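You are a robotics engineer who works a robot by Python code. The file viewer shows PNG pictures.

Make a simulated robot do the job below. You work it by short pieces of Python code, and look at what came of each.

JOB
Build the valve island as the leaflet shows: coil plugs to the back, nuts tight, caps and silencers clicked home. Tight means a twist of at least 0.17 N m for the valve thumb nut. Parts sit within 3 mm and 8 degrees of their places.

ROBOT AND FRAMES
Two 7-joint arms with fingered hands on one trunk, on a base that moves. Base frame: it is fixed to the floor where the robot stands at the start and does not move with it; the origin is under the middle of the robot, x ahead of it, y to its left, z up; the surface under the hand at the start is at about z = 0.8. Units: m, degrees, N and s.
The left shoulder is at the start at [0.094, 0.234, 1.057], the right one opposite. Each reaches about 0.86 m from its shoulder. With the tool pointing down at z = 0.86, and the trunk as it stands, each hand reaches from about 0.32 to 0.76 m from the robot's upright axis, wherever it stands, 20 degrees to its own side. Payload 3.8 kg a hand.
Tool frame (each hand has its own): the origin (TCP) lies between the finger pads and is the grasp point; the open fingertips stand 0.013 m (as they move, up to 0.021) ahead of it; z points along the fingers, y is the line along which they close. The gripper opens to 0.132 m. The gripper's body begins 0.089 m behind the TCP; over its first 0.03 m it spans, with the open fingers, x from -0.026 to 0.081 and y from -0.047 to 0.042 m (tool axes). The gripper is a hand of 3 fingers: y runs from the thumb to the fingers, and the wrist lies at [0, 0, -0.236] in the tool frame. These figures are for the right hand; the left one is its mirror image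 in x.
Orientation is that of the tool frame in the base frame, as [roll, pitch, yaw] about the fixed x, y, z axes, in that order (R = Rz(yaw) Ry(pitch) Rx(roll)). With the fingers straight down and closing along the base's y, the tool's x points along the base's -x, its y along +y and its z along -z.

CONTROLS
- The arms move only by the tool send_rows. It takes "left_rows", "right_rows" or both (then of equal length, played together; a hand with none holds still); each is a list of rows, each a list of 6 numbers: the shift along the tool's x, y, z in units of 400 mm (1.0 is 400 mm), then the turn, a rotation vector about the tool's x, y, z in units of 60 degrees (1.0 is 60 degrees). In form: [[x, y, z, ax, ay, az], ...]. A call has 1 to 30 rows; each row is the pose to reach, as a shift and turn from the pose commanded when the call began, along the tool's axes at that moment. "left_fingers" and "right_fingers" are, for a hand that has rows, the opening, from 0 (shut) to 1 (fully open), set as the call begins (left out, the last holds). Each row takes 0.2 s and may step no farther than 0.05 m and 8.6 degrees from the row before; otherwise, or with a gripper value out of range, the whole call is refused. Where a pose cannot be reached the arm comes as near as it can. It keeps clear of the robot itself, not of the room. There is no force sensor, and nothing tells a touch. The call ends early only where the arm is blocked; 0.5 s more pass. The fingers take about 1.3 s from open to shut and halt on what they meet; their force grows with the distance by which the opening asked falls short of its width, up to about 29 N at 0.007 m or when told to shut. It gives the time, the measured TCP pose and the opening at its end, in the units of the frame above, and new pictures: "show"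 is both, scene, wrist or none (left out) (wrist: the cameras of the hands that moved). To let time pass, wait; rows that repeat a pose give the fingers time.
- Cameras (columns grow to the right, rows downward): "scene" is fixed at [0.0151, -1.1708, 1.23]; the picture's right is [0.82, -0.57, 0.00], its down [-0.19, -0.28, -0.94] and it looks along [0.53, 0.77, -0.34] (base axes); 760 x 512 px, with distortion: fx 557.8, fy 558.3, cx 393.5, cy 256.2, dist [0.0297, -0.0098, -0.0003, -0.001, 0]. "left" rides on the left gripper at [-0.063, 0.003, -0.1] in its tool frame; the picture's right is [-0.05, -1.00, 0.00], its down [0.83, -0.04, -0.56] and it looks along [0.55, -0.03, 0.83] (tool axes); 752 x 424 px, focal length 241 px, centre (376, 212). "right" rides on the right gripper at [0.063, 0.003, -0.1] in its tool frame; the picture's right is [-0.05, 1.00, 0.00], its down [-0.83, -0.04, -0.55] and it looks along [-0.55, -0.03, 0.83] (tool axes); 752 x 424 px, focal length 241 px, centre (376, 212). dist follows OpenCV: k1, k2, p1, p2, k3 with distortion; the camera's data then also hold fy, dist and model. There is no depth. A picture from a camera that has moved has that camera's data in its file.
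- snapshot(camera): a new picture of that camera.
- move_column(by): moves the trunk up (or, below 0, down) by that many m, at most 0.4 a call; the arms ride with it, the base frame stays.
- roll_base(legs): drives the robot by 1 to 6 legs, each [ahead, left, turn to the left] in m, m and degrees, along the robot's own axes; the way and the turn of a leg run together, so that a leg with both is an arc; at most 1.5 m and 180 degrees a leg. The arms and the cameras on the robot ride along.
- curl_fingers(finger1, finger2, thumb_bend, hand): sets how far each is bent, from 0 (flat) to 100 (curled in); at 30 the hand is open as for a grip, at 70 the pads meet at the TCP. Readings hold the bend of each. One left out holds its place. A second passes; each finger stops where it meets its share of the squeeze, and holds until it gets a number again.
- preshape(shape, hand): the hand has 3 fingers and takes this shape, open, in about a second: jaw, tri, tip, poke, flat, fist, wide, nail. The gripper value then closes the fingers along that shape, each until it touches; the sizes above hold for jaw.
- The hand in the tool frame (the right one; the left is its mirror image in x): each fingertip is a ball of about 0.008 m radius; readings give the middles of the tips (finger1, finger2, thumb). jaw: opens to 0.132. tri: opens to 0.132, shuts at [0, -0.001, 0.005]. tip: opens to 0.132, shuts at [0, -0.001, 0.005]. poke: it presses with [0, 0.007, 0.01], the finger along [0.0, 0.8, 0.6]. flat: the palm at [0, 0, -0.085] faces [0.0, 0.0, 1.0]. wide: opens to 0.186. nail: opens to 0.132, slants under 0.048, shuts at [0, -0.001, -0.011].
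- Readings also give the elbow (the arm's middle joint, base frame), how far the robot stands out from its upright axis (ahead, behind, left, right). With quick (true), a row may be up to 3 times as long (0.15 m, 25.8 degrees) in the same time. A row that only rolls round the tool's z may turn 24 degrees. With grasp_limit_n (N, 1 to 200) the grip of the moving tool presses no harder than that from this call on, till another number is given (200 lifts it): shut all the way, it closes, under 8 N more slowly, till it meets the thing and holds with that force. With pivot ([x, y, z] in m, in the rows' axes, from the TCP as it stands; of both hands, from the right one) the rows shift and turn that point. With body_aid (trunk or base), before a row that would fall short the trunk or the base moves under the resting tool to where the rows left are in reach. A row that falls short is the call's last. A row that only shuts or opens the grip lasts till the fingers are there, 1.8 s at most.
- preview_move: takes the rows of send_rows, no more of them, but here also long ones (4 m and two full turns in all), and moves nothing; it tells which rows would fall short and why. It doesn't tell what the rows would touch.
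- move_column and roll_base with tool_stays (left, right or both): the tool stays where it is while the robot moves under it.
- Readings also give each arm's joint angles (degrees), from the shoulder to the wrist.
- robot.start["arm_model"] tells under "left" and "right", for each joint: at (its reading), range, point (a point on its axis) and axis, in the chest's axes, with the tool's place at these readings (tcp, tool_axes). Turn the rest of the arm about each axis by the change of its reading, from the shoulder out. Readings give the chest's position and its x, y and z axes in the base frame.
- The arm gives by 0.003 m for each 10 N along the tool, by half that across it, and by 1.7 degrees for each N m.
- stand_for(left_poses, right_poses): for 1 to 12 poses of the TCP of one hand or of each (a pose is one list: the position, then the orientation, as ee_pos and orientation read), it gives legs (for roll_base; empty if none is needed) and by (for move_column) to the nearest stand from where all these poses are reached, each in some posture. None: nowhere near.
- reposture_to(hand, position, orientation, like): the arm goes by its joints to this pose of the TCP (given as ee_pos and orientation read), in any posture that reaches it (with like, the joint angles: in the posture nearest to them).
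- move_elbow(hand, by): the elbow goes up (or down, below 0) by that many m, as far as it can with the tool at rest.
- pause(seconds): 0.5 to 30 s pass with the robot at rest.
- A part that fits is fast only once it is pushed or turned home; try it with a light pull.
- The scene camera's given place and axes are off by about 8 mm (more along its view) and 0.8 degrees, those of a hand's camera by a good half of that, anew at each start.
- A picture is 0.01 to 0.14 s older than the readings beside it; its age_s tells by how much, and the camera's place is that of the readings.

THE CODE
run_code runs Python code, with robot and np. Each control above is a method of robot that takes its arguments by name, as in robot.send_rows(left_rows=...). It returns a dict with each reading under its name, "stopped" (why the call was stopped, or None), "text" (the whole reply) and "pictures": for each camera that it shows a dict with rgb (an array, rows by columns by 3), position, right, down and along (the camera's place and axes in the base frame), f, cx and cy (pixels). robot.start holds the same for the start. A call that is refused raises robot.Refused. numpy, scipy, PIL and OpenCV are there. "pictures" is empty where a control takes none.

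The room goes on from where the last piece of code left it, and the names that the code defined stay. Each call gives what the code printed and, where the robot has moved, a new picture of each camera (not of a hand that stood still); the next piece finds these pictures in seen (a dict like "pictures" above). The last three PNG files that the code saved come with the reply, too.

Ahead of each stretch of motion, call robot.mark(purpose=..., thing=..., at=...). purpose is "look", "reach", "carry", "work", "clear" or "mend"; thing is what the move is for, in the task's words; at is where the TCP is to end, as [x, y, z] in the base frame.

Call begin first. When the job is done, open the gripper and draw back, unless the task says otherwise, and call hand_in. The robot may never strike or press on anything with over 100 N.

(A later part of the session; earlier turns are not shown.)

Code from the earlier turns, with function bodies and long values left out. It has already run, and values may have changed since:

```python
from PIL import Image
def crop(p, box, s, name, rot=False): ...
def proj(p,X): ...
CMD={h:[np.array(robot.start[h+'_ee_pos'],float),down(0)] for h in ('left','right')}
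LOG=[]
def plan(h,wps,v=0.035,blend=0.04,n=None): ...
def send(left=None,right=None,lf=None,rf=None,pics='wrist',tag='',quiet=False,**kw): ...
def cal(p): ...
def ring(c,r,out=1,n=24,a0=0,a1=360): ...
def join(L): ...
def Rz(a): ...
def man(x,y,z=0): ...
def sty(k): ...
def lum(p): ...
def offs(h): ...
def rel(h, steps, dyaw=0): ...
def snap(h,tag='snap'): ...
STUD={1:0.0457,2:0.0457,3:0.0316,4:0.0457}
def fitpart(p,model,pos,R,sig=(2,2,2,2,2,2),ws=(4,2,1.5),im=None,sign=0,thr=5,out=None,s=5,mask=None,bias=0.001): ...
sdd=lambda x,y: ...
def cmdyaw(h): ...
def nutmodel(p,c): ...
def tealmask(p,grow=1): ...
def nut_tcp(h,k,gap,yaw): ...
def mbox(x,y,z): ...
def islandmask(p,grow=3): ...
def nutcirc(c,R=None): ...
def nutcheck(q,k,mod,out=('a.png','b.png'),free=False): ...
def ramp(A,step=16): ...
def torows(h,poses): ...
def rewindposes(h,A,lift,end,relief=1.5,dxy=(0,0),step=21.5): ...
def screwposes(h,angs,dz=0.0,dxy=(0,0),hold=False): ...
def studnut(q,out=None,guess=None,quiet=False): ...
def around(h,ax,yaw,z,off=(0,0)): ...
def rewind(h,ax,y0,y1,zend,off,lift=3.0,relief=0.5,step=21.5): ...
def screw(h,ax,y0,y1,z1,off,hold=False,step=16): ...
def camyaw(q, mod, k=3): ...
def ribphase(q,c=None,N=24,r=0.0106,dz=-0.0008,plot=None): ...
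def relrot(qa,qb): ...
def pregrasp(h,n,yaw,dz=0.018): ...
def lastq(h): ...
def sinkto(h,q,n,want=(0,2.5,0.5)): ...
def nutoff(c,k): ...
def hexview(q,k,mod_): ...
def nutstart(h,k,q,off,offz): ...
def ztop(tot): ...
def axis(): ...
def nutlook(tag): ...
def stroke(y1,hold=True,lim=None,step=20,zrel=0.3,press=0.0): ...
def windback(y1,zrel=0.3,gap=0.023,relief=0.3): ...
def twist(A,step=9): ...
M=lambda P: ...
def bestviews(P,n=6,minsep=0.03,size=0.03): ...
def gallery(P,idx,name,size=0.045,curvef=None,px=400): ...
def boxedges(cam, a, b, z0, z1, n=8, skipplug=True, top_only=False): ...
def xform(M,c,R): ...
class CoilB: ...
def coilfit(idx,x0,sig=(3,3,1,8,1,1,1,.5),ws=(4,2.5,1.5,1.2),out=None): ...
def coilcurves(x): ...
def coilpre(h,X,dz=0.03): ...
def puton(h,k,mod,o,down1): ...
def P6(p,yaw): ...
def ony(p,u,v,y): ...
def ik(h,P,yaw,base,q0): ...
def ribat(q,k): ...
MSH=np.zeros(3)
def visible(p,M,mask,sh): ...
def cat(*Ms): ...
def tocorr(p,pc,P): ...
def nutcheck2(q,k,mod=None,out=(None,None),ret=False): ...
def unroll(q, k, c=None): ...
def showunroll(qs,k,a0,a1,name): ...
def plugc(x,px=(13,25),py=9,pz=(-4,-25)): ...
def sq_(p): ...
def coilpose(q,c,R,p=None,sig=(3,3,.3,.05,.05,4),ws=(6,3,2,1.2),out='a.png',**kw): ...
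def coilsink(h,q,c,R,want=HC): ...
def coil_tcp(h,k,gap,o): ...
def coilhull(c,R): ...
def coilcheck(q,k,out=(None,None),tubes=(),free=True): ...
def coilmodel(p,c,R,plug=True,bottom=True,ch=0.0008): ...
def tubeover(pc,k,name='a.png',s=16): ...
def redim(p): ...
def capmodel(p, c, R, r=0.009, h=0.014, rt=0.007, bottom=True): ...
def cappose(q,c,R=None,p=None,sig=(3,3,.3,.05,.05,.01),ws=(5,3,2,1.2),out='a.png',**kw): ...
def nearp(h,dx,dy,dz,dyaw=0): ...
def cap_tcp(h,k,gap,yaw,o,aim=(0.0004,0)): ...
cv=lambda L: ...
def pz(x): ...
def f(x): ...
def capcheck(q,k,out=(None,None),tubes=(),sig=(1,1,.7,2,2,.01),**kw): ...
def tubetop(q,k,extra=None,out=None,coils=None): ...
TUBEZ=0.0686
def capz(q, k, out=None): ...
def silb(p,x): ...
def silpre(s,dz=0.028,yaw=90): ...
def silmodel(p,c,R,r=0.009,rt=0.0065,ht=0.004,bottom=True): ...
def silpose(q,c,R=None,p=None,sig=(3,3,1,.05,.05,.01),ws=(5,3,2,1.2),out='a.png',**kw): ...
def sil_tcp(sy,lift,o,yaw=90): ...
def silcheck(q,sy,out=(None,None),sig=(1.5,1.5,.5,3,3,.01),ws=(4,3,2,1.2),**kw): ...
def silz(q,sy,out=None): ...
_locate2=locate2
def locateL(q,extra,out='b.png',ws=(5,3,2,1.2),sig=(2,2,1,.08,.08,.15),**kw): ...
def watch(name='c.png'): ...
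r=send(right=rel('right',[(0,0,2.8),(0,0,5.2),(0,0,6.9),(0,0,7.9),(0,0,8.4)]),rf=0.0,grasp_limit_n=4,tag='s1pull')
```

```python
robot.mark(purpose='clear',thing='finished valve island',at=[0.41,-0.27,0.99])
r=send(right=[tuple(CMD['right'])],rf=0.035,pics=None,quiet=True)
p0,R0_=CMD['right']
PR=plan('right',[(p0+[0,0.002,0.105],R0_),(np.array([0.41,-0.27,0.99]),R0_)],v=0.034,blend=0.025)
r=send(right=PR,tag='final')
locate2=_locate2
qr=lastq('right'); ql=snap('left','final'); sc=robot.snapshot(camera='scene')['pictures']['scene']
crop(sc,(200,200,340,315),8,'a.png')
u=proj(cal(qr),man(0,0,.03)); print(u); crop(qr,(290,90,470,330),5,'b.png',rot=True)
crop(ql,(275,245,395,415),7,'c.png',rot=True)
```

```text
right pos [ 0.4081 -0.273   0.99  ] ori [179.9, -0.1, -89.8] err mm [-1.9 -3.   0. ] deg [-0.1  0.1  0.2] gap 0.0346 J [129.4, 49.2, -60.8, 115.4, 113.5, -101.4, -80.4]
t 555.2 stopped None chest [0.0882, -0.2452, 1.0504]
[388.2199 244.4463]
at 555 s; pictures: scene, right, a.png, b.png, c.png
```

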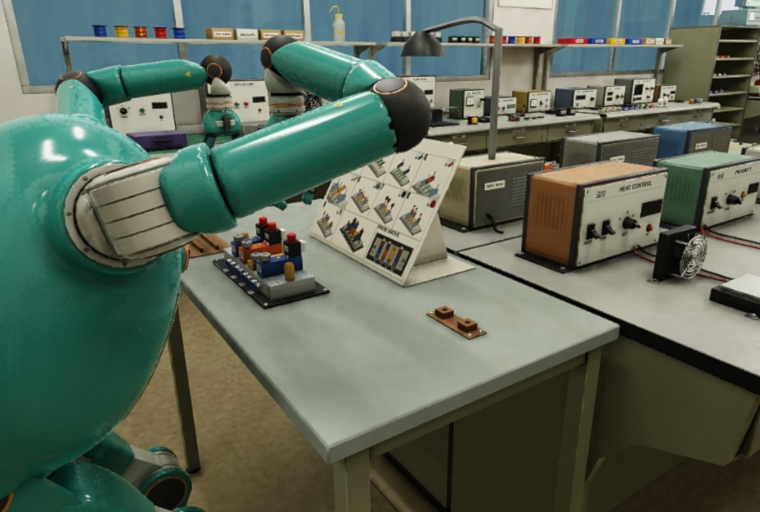

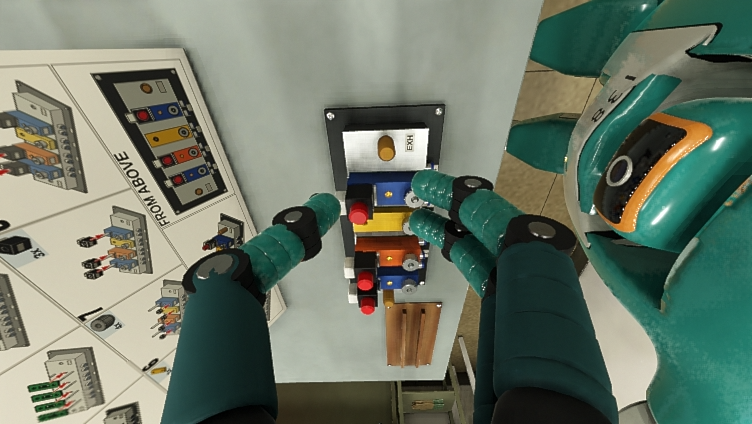

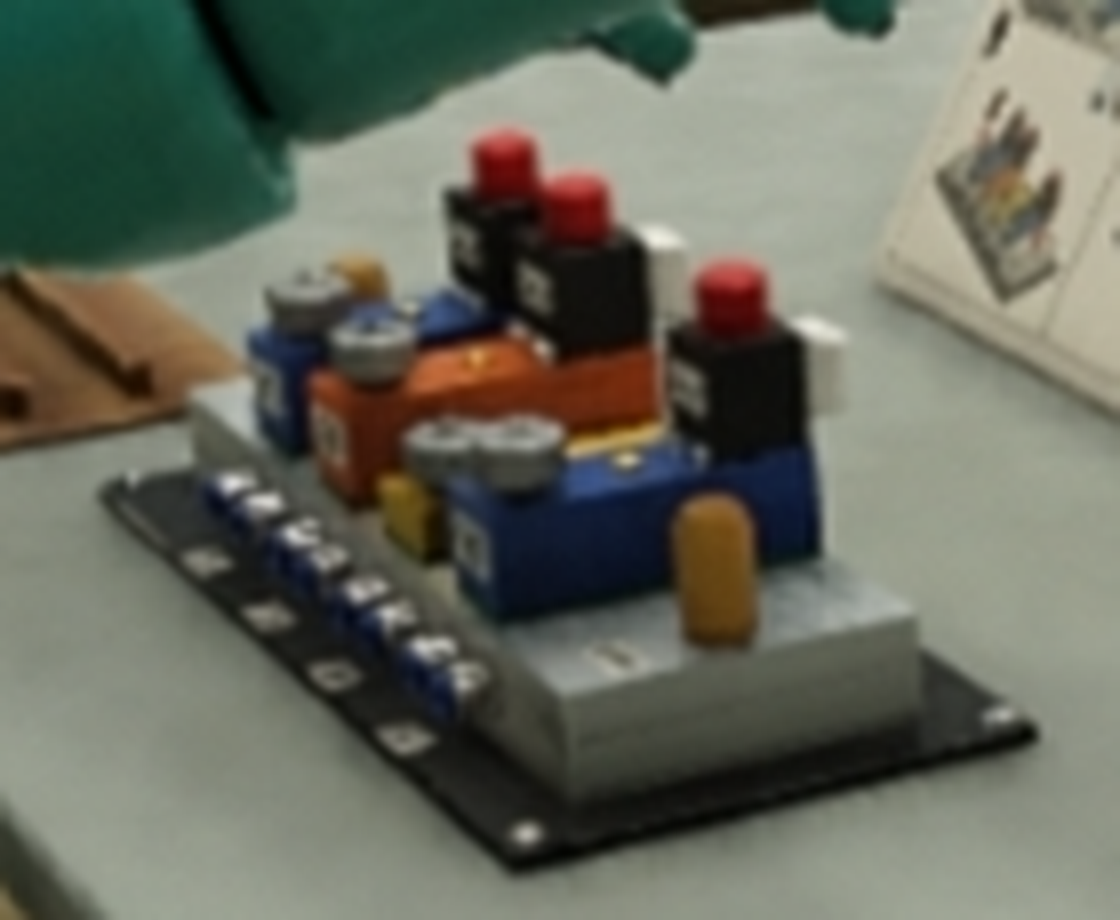

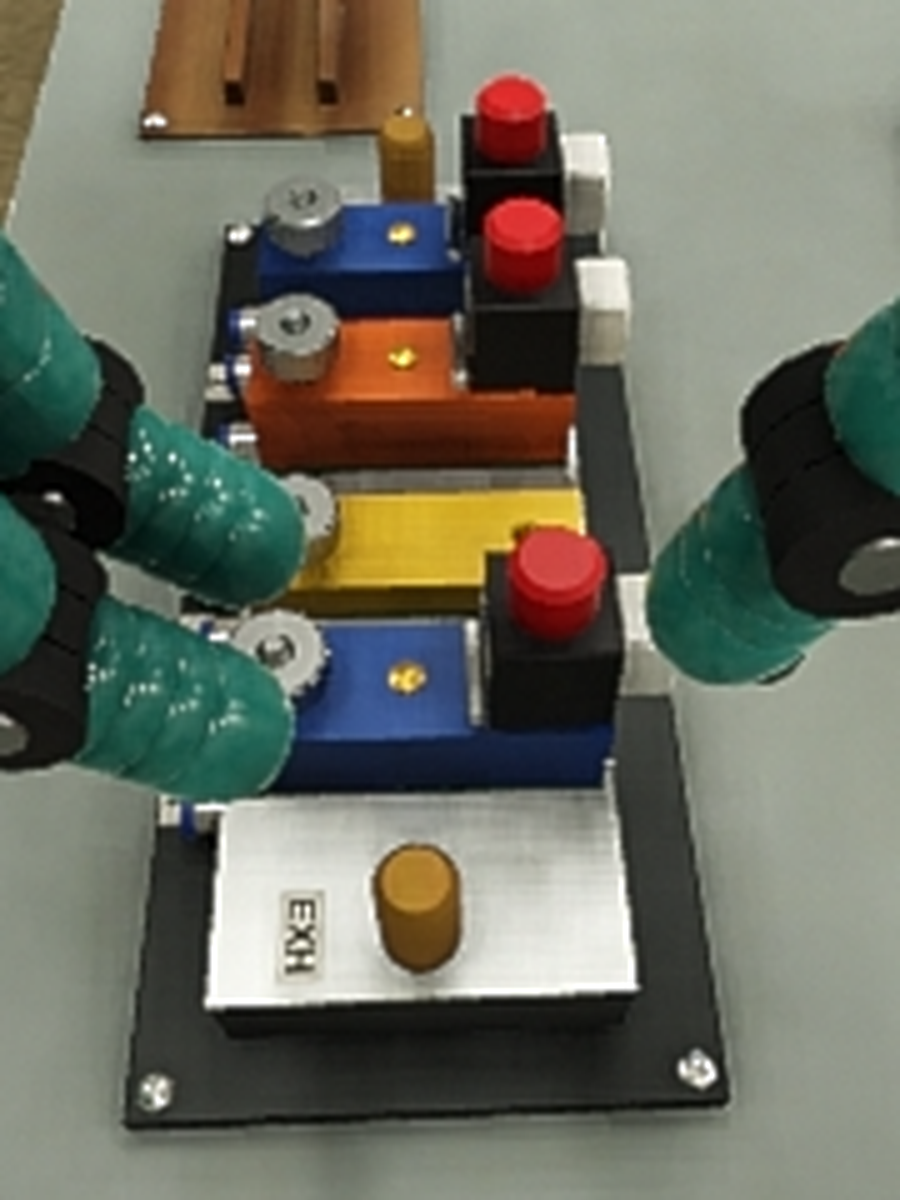

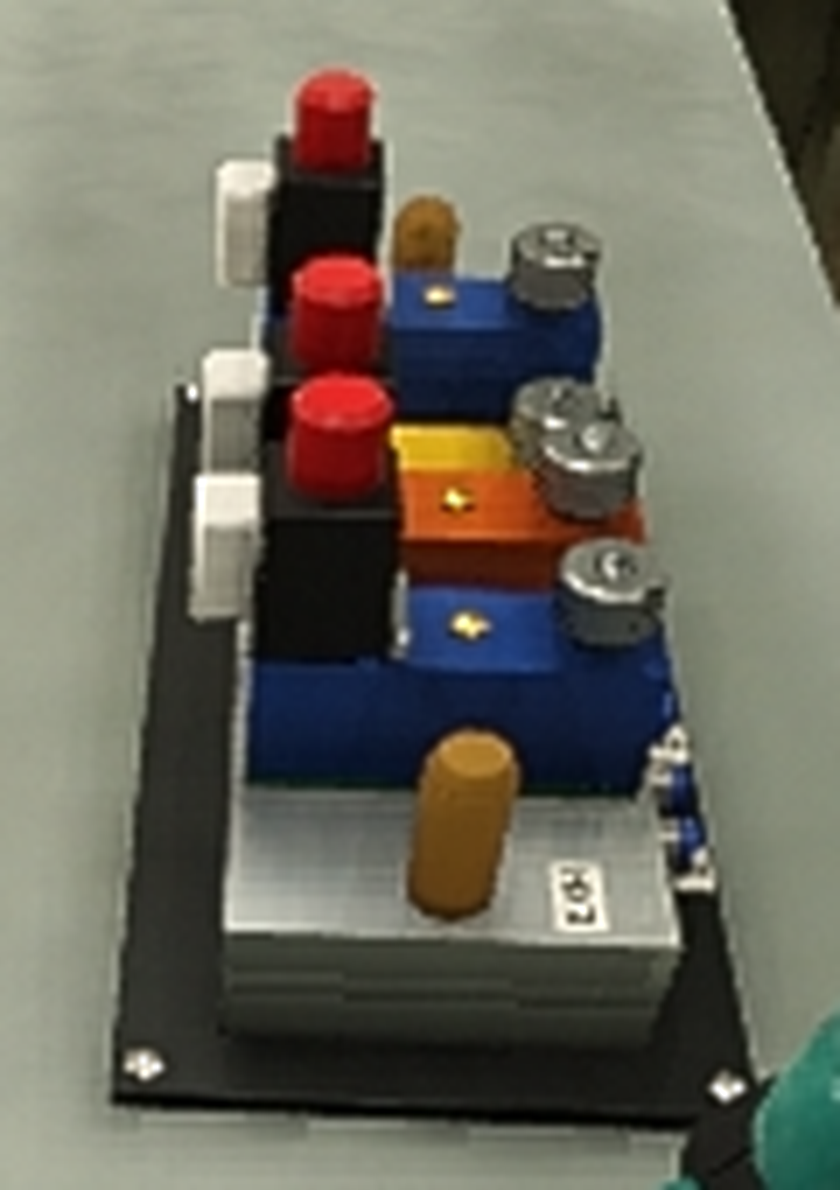

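```python
for q in ([x for x in LOG if x['tag']=='s0pre' and x['cam']=='right'][-1],qr):
    for k in (4,2,1):
        try: print(q['tag'],k,end=': '); capz(q,k)
        except Exception as e: print('no fit',e)
crop(qr,(85,55,240,225),6,'a.png',rot=True)
crop([x for x in LOG if x['tag']=='s0pre' and x['cam']=='right'][-1],(280,215,460,424),5,'b.png',rot=True)
```

```text
s0pre 4: man 161 0.16 [ 0.9 -0.1  1.2] [-0.02  0.01  0.01  0.05] [0.09 0.11 0.1 ]
cap [ 428.  -210.6  907.3] [-0. -0.  0.] 59 0.2 -0.15 [0.07 0.03 0.1  0.05 0.05 0.01]
cap bottom vs tube top -9.57
s0pre 2: man 161 0.16 [ 0.9 -0.1  1.2] [-0.02  0.01  0.01  0.05] [0.09 0.11 0.1 ]
cap [ 428.7 -114.6  907.3] [-0.  0.  0.] 60 0.24 0.01 [0.09 0.03 0.1  0.05 0.05 0.01]
cap bottom vs tube top -9.64
s0pre 1: man 161 0.16 [ 0.9 -0.1  1.2] [-0.02  0.01  0.01  0.05] [0.09 0.11 0.1 ]
cap [429.2 -66.6 907.3] [-0. -0.  0.] 54 0.16 -0.16 [0.1  0.03 0.09 0.05 0.05 0.01]
cap bottom vs tube top -9.55
final 4: man 129 0.26 [ 1.1 -0.4 -0.4] [-0.12 -0.   -0.15  0.18] [0.13 0.26 0.34]
cap [ 428.1 -210.6  910. ] [ 0.  0. -0.] 53 0.23 0.01 [0.1  0.03 0.37 0.05 0.05 0.01]
cap bottom vs tube top -6.94
final 2: man 129 0.26 [ 1.1 -0.4 -0.4] [-0.12 -0.   -0.15  0.18] [0.13 0.26 0.34]
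cap [ 428.4 -114.6  908.1] [-0.  0. -0.] 60 0.1 0.08 [0.11 0.03 0.21 0.05 0.05 0.01]
cap bottom vs tube top -8.82
final 1: man 129 0.26 [ 1.1 -0.4 -0.4] [-0.12 -0.   -0.15  0.18] [0.13 0.26 0.34]
cap [428.9 -66.6 907.3] [-0.  0.  0.] 58 0.4 0.03 [0.16 0.03 0.31 0.05 0.05 0.01]
cap bottom vs tube top -9.62
at 555 s; pictures: a.png, b.png
```

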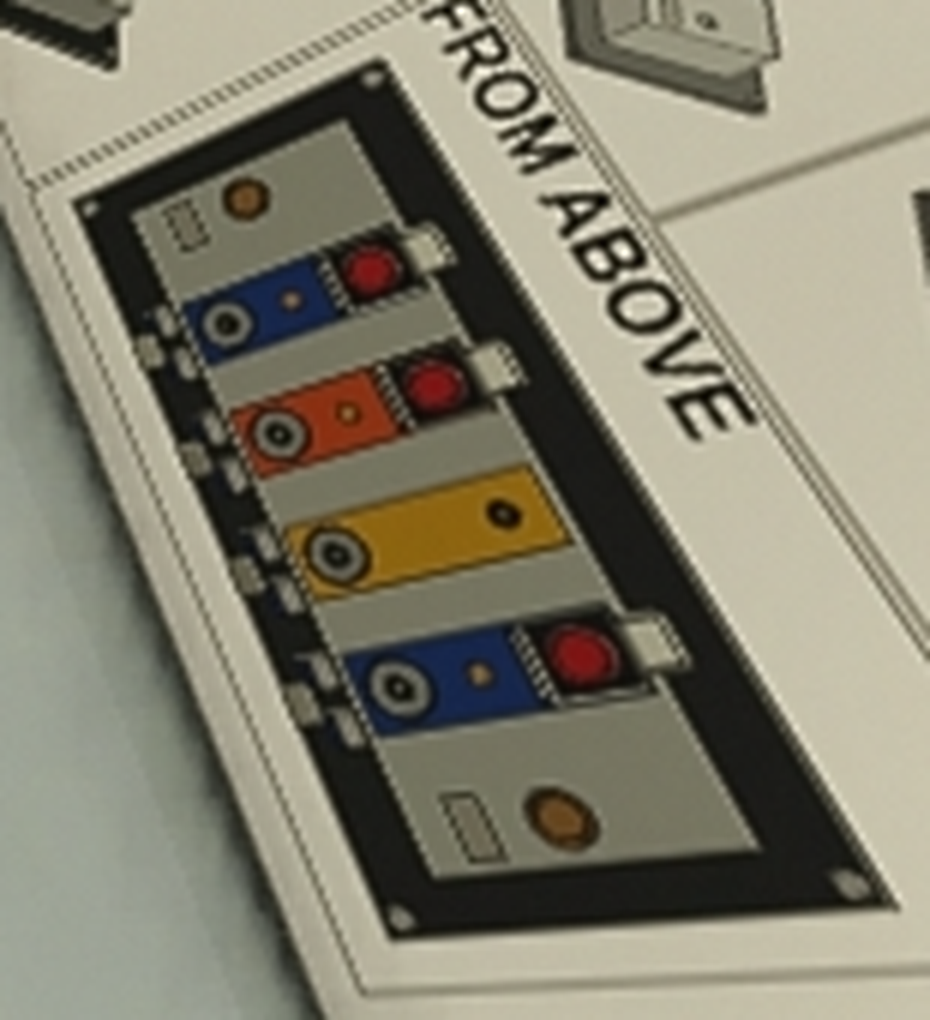

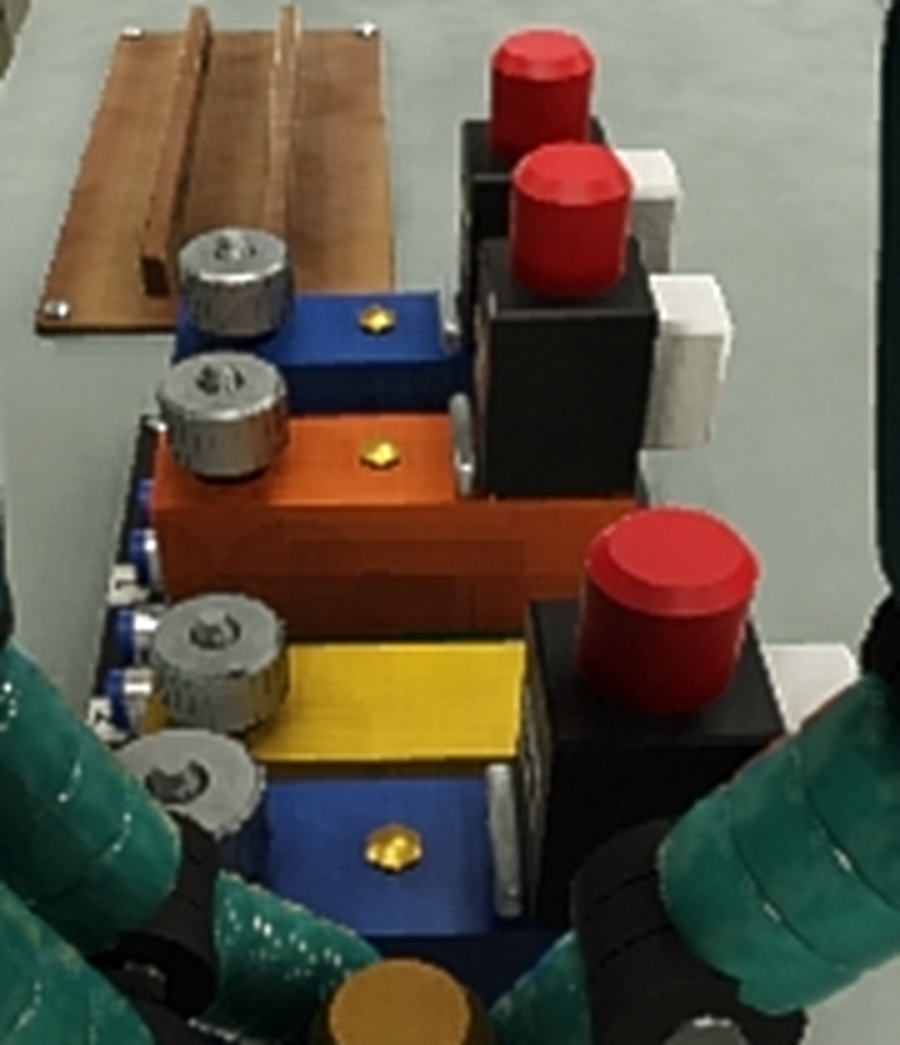

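```python
qa=[x for x in LOG if x['tag']=='s0pre' and x['cam']=='left'][-1]; qb=ql
print(qa['position'],qb['position'])
def redtops(q):
    a=q['rgb'].astype(float); red=np.clip(a[...,0]-1.6*np.maximum(a[...,1],a[...,2]),0,None)
    return red
box=(322,335,378,412)
ims=[np.array(Image.fromarray(q['rgb']).crop(box).resize((56*11,77*11),Image.BICUBIC).rotate(180)) for q in (qa,qb)]
Image.fromarray(np.hstack(ims)).save('a.png')
for q in (qa,qb):
    red=redtops(q)[335:412,335:362]; prof=red.sum(1); print(np.round(prof/40).astype(int))
# same steep picture, but with the camera placed by the arm's readings and the nuts only
p=cal(qr); ps=dict(p); ps['position']=p['position']-MSH
for k in (4,2,1):
    c,R=cappose(qr,man(.0284,sty(k),TUBEZ+.0044),Rz(0),p=ps,sig=(2,2,.02,.01,.01,.01),out=None); print(k,np.round((c-man(.0284,sty(k),TUBEZ+.0044))*1000,2))
for k in (4,2,1):
    c0_=man(-.028,sty(k),STUD[k]-.003); c,R,info=fitpart(ps,join(ring((0,0,0),.00965,1,24)),c0_,Rz(0),sig=(2,2,.02,.01,.01,.01),ws=(2,1.5,1),im=lum(p),mask=tealmask(p,2),bias=.3); print('nut',k,np.round((c-c0_)*1000,2),info['n'])
```

```text
[0.4465 0.262  1.0633] [0.4468 0.2622 1.0637]
[ 2  2  3  3  3  4  3  3  6 13 21 27 28 28 29 29 29 30 33 34 40 43 45 43 38 28 23 19 18 20 23 24 25 25 26 28 31 33 38 40 39 35 26 17  8  1  0  0  0
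  0  0  0  0  0  0  6 12 18 21 22 21 21 21 23 25 26 29 29 25 16  9  1  0  0  0  0  0]
[ 2  2  3  2  3  4  3  4  7 15 24 30 31 31 31 31 32 34 37 38 45 50 52 50 44 31 26 19 19 22 24 25 26 26 27 29 32 34 39 40 38 34 24 17  7  0  0  0  0
  0  0  0  0  0  0  6 14 20 23 24 23 22 22 24 25 25 26 20 12  2  0  0  0  0  0  0  0]
cap [ 429.1 -210.2  907.3] [ 0. -0.  0.] 60 0.22 -0.0 [0.1  0.19 0.02 0.01 0.01 0.01]
4 [ 1.35  0.37 -0.  ]
cap [ 429.6 -114.3  907.3] [ 0. -0.  0.] 60 0.09 0.08 [0.11 0.25 0.02 0.01 0.01 0.01]
2 [0.89 0.3  0.  ]
cap [429.8 -68.2 907.3] [-0. -0. -0.] 59 0.47 0.09 [0.16 0.49 0.02 0.01 0.01 0.01]
1 [ 0.74 -1.62 -0.  ]
nut 4 [ 0.8  -0.02  0.  ] 15
nut 2 [ 1.15 -0.34 -0.  ] 22
nut 1 [ 1.47 -1.32 -0.  ] 20
at 555 s; pictures: a.png
```

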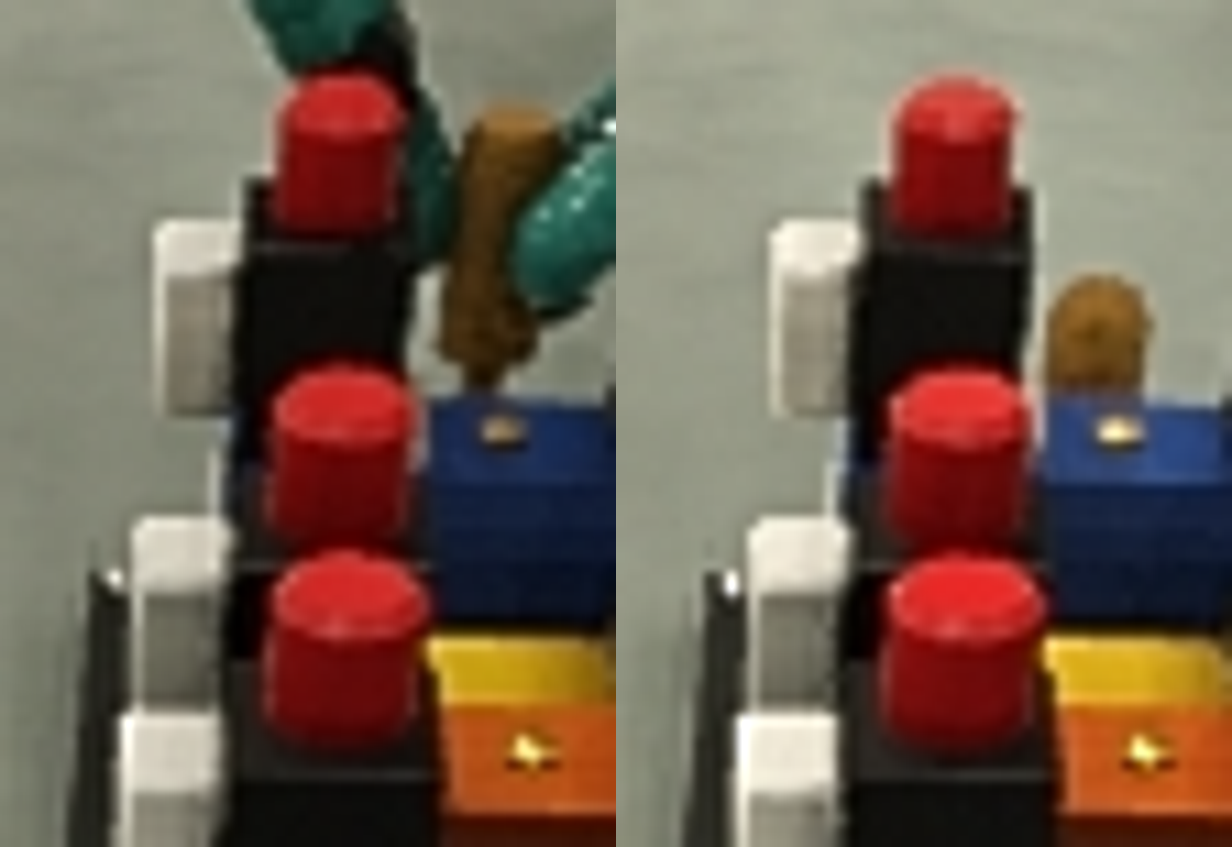

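```python
robot.mark(purpose='clear',thing='finished valve island',at=[0.41,-0.38,1.01])
p0,R0_=CMD['right']
r=send(right=plan('right',[(np.array([0.41,-0.38,1.01]),R0_)],v=0.03),rf=0.10,tag='end')
```

```text
right pos [ 0.4119 -0.3814  1.0123] ori [179.9, -0.1, -89.8] err mm [ 1.9 -1.4  2.3] deg [-0.1  0.1  0.2] gap 0.0993 J [128.9, 70.6, -58.9, 123.1, 120.7, -103.1, -92.3]
t 557.0 stopped None chest [0.0881, -0.2451, 1.047]
at 557 s; pictures: scene, right
```

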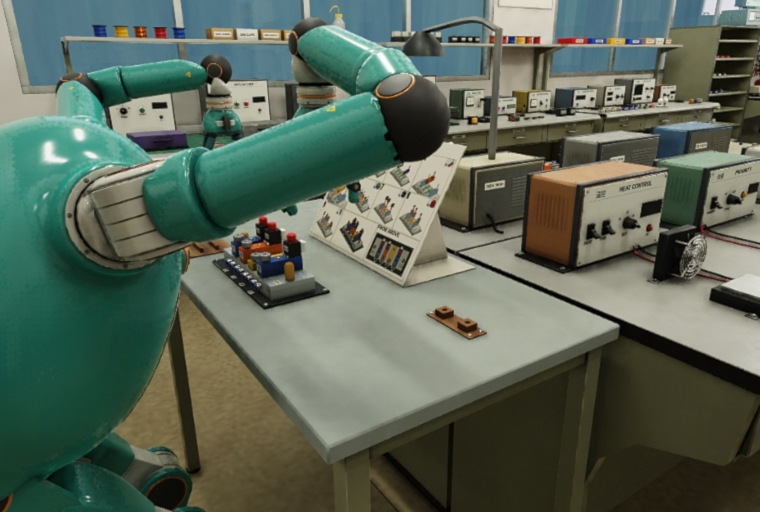

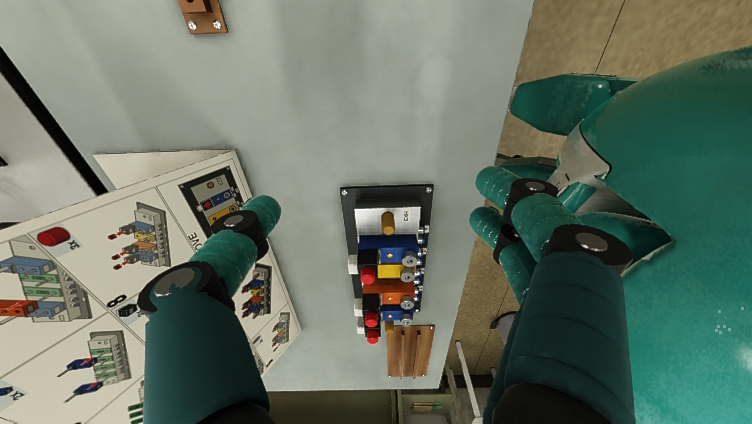

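Request:
hand_in()

```text
Handed in.
```

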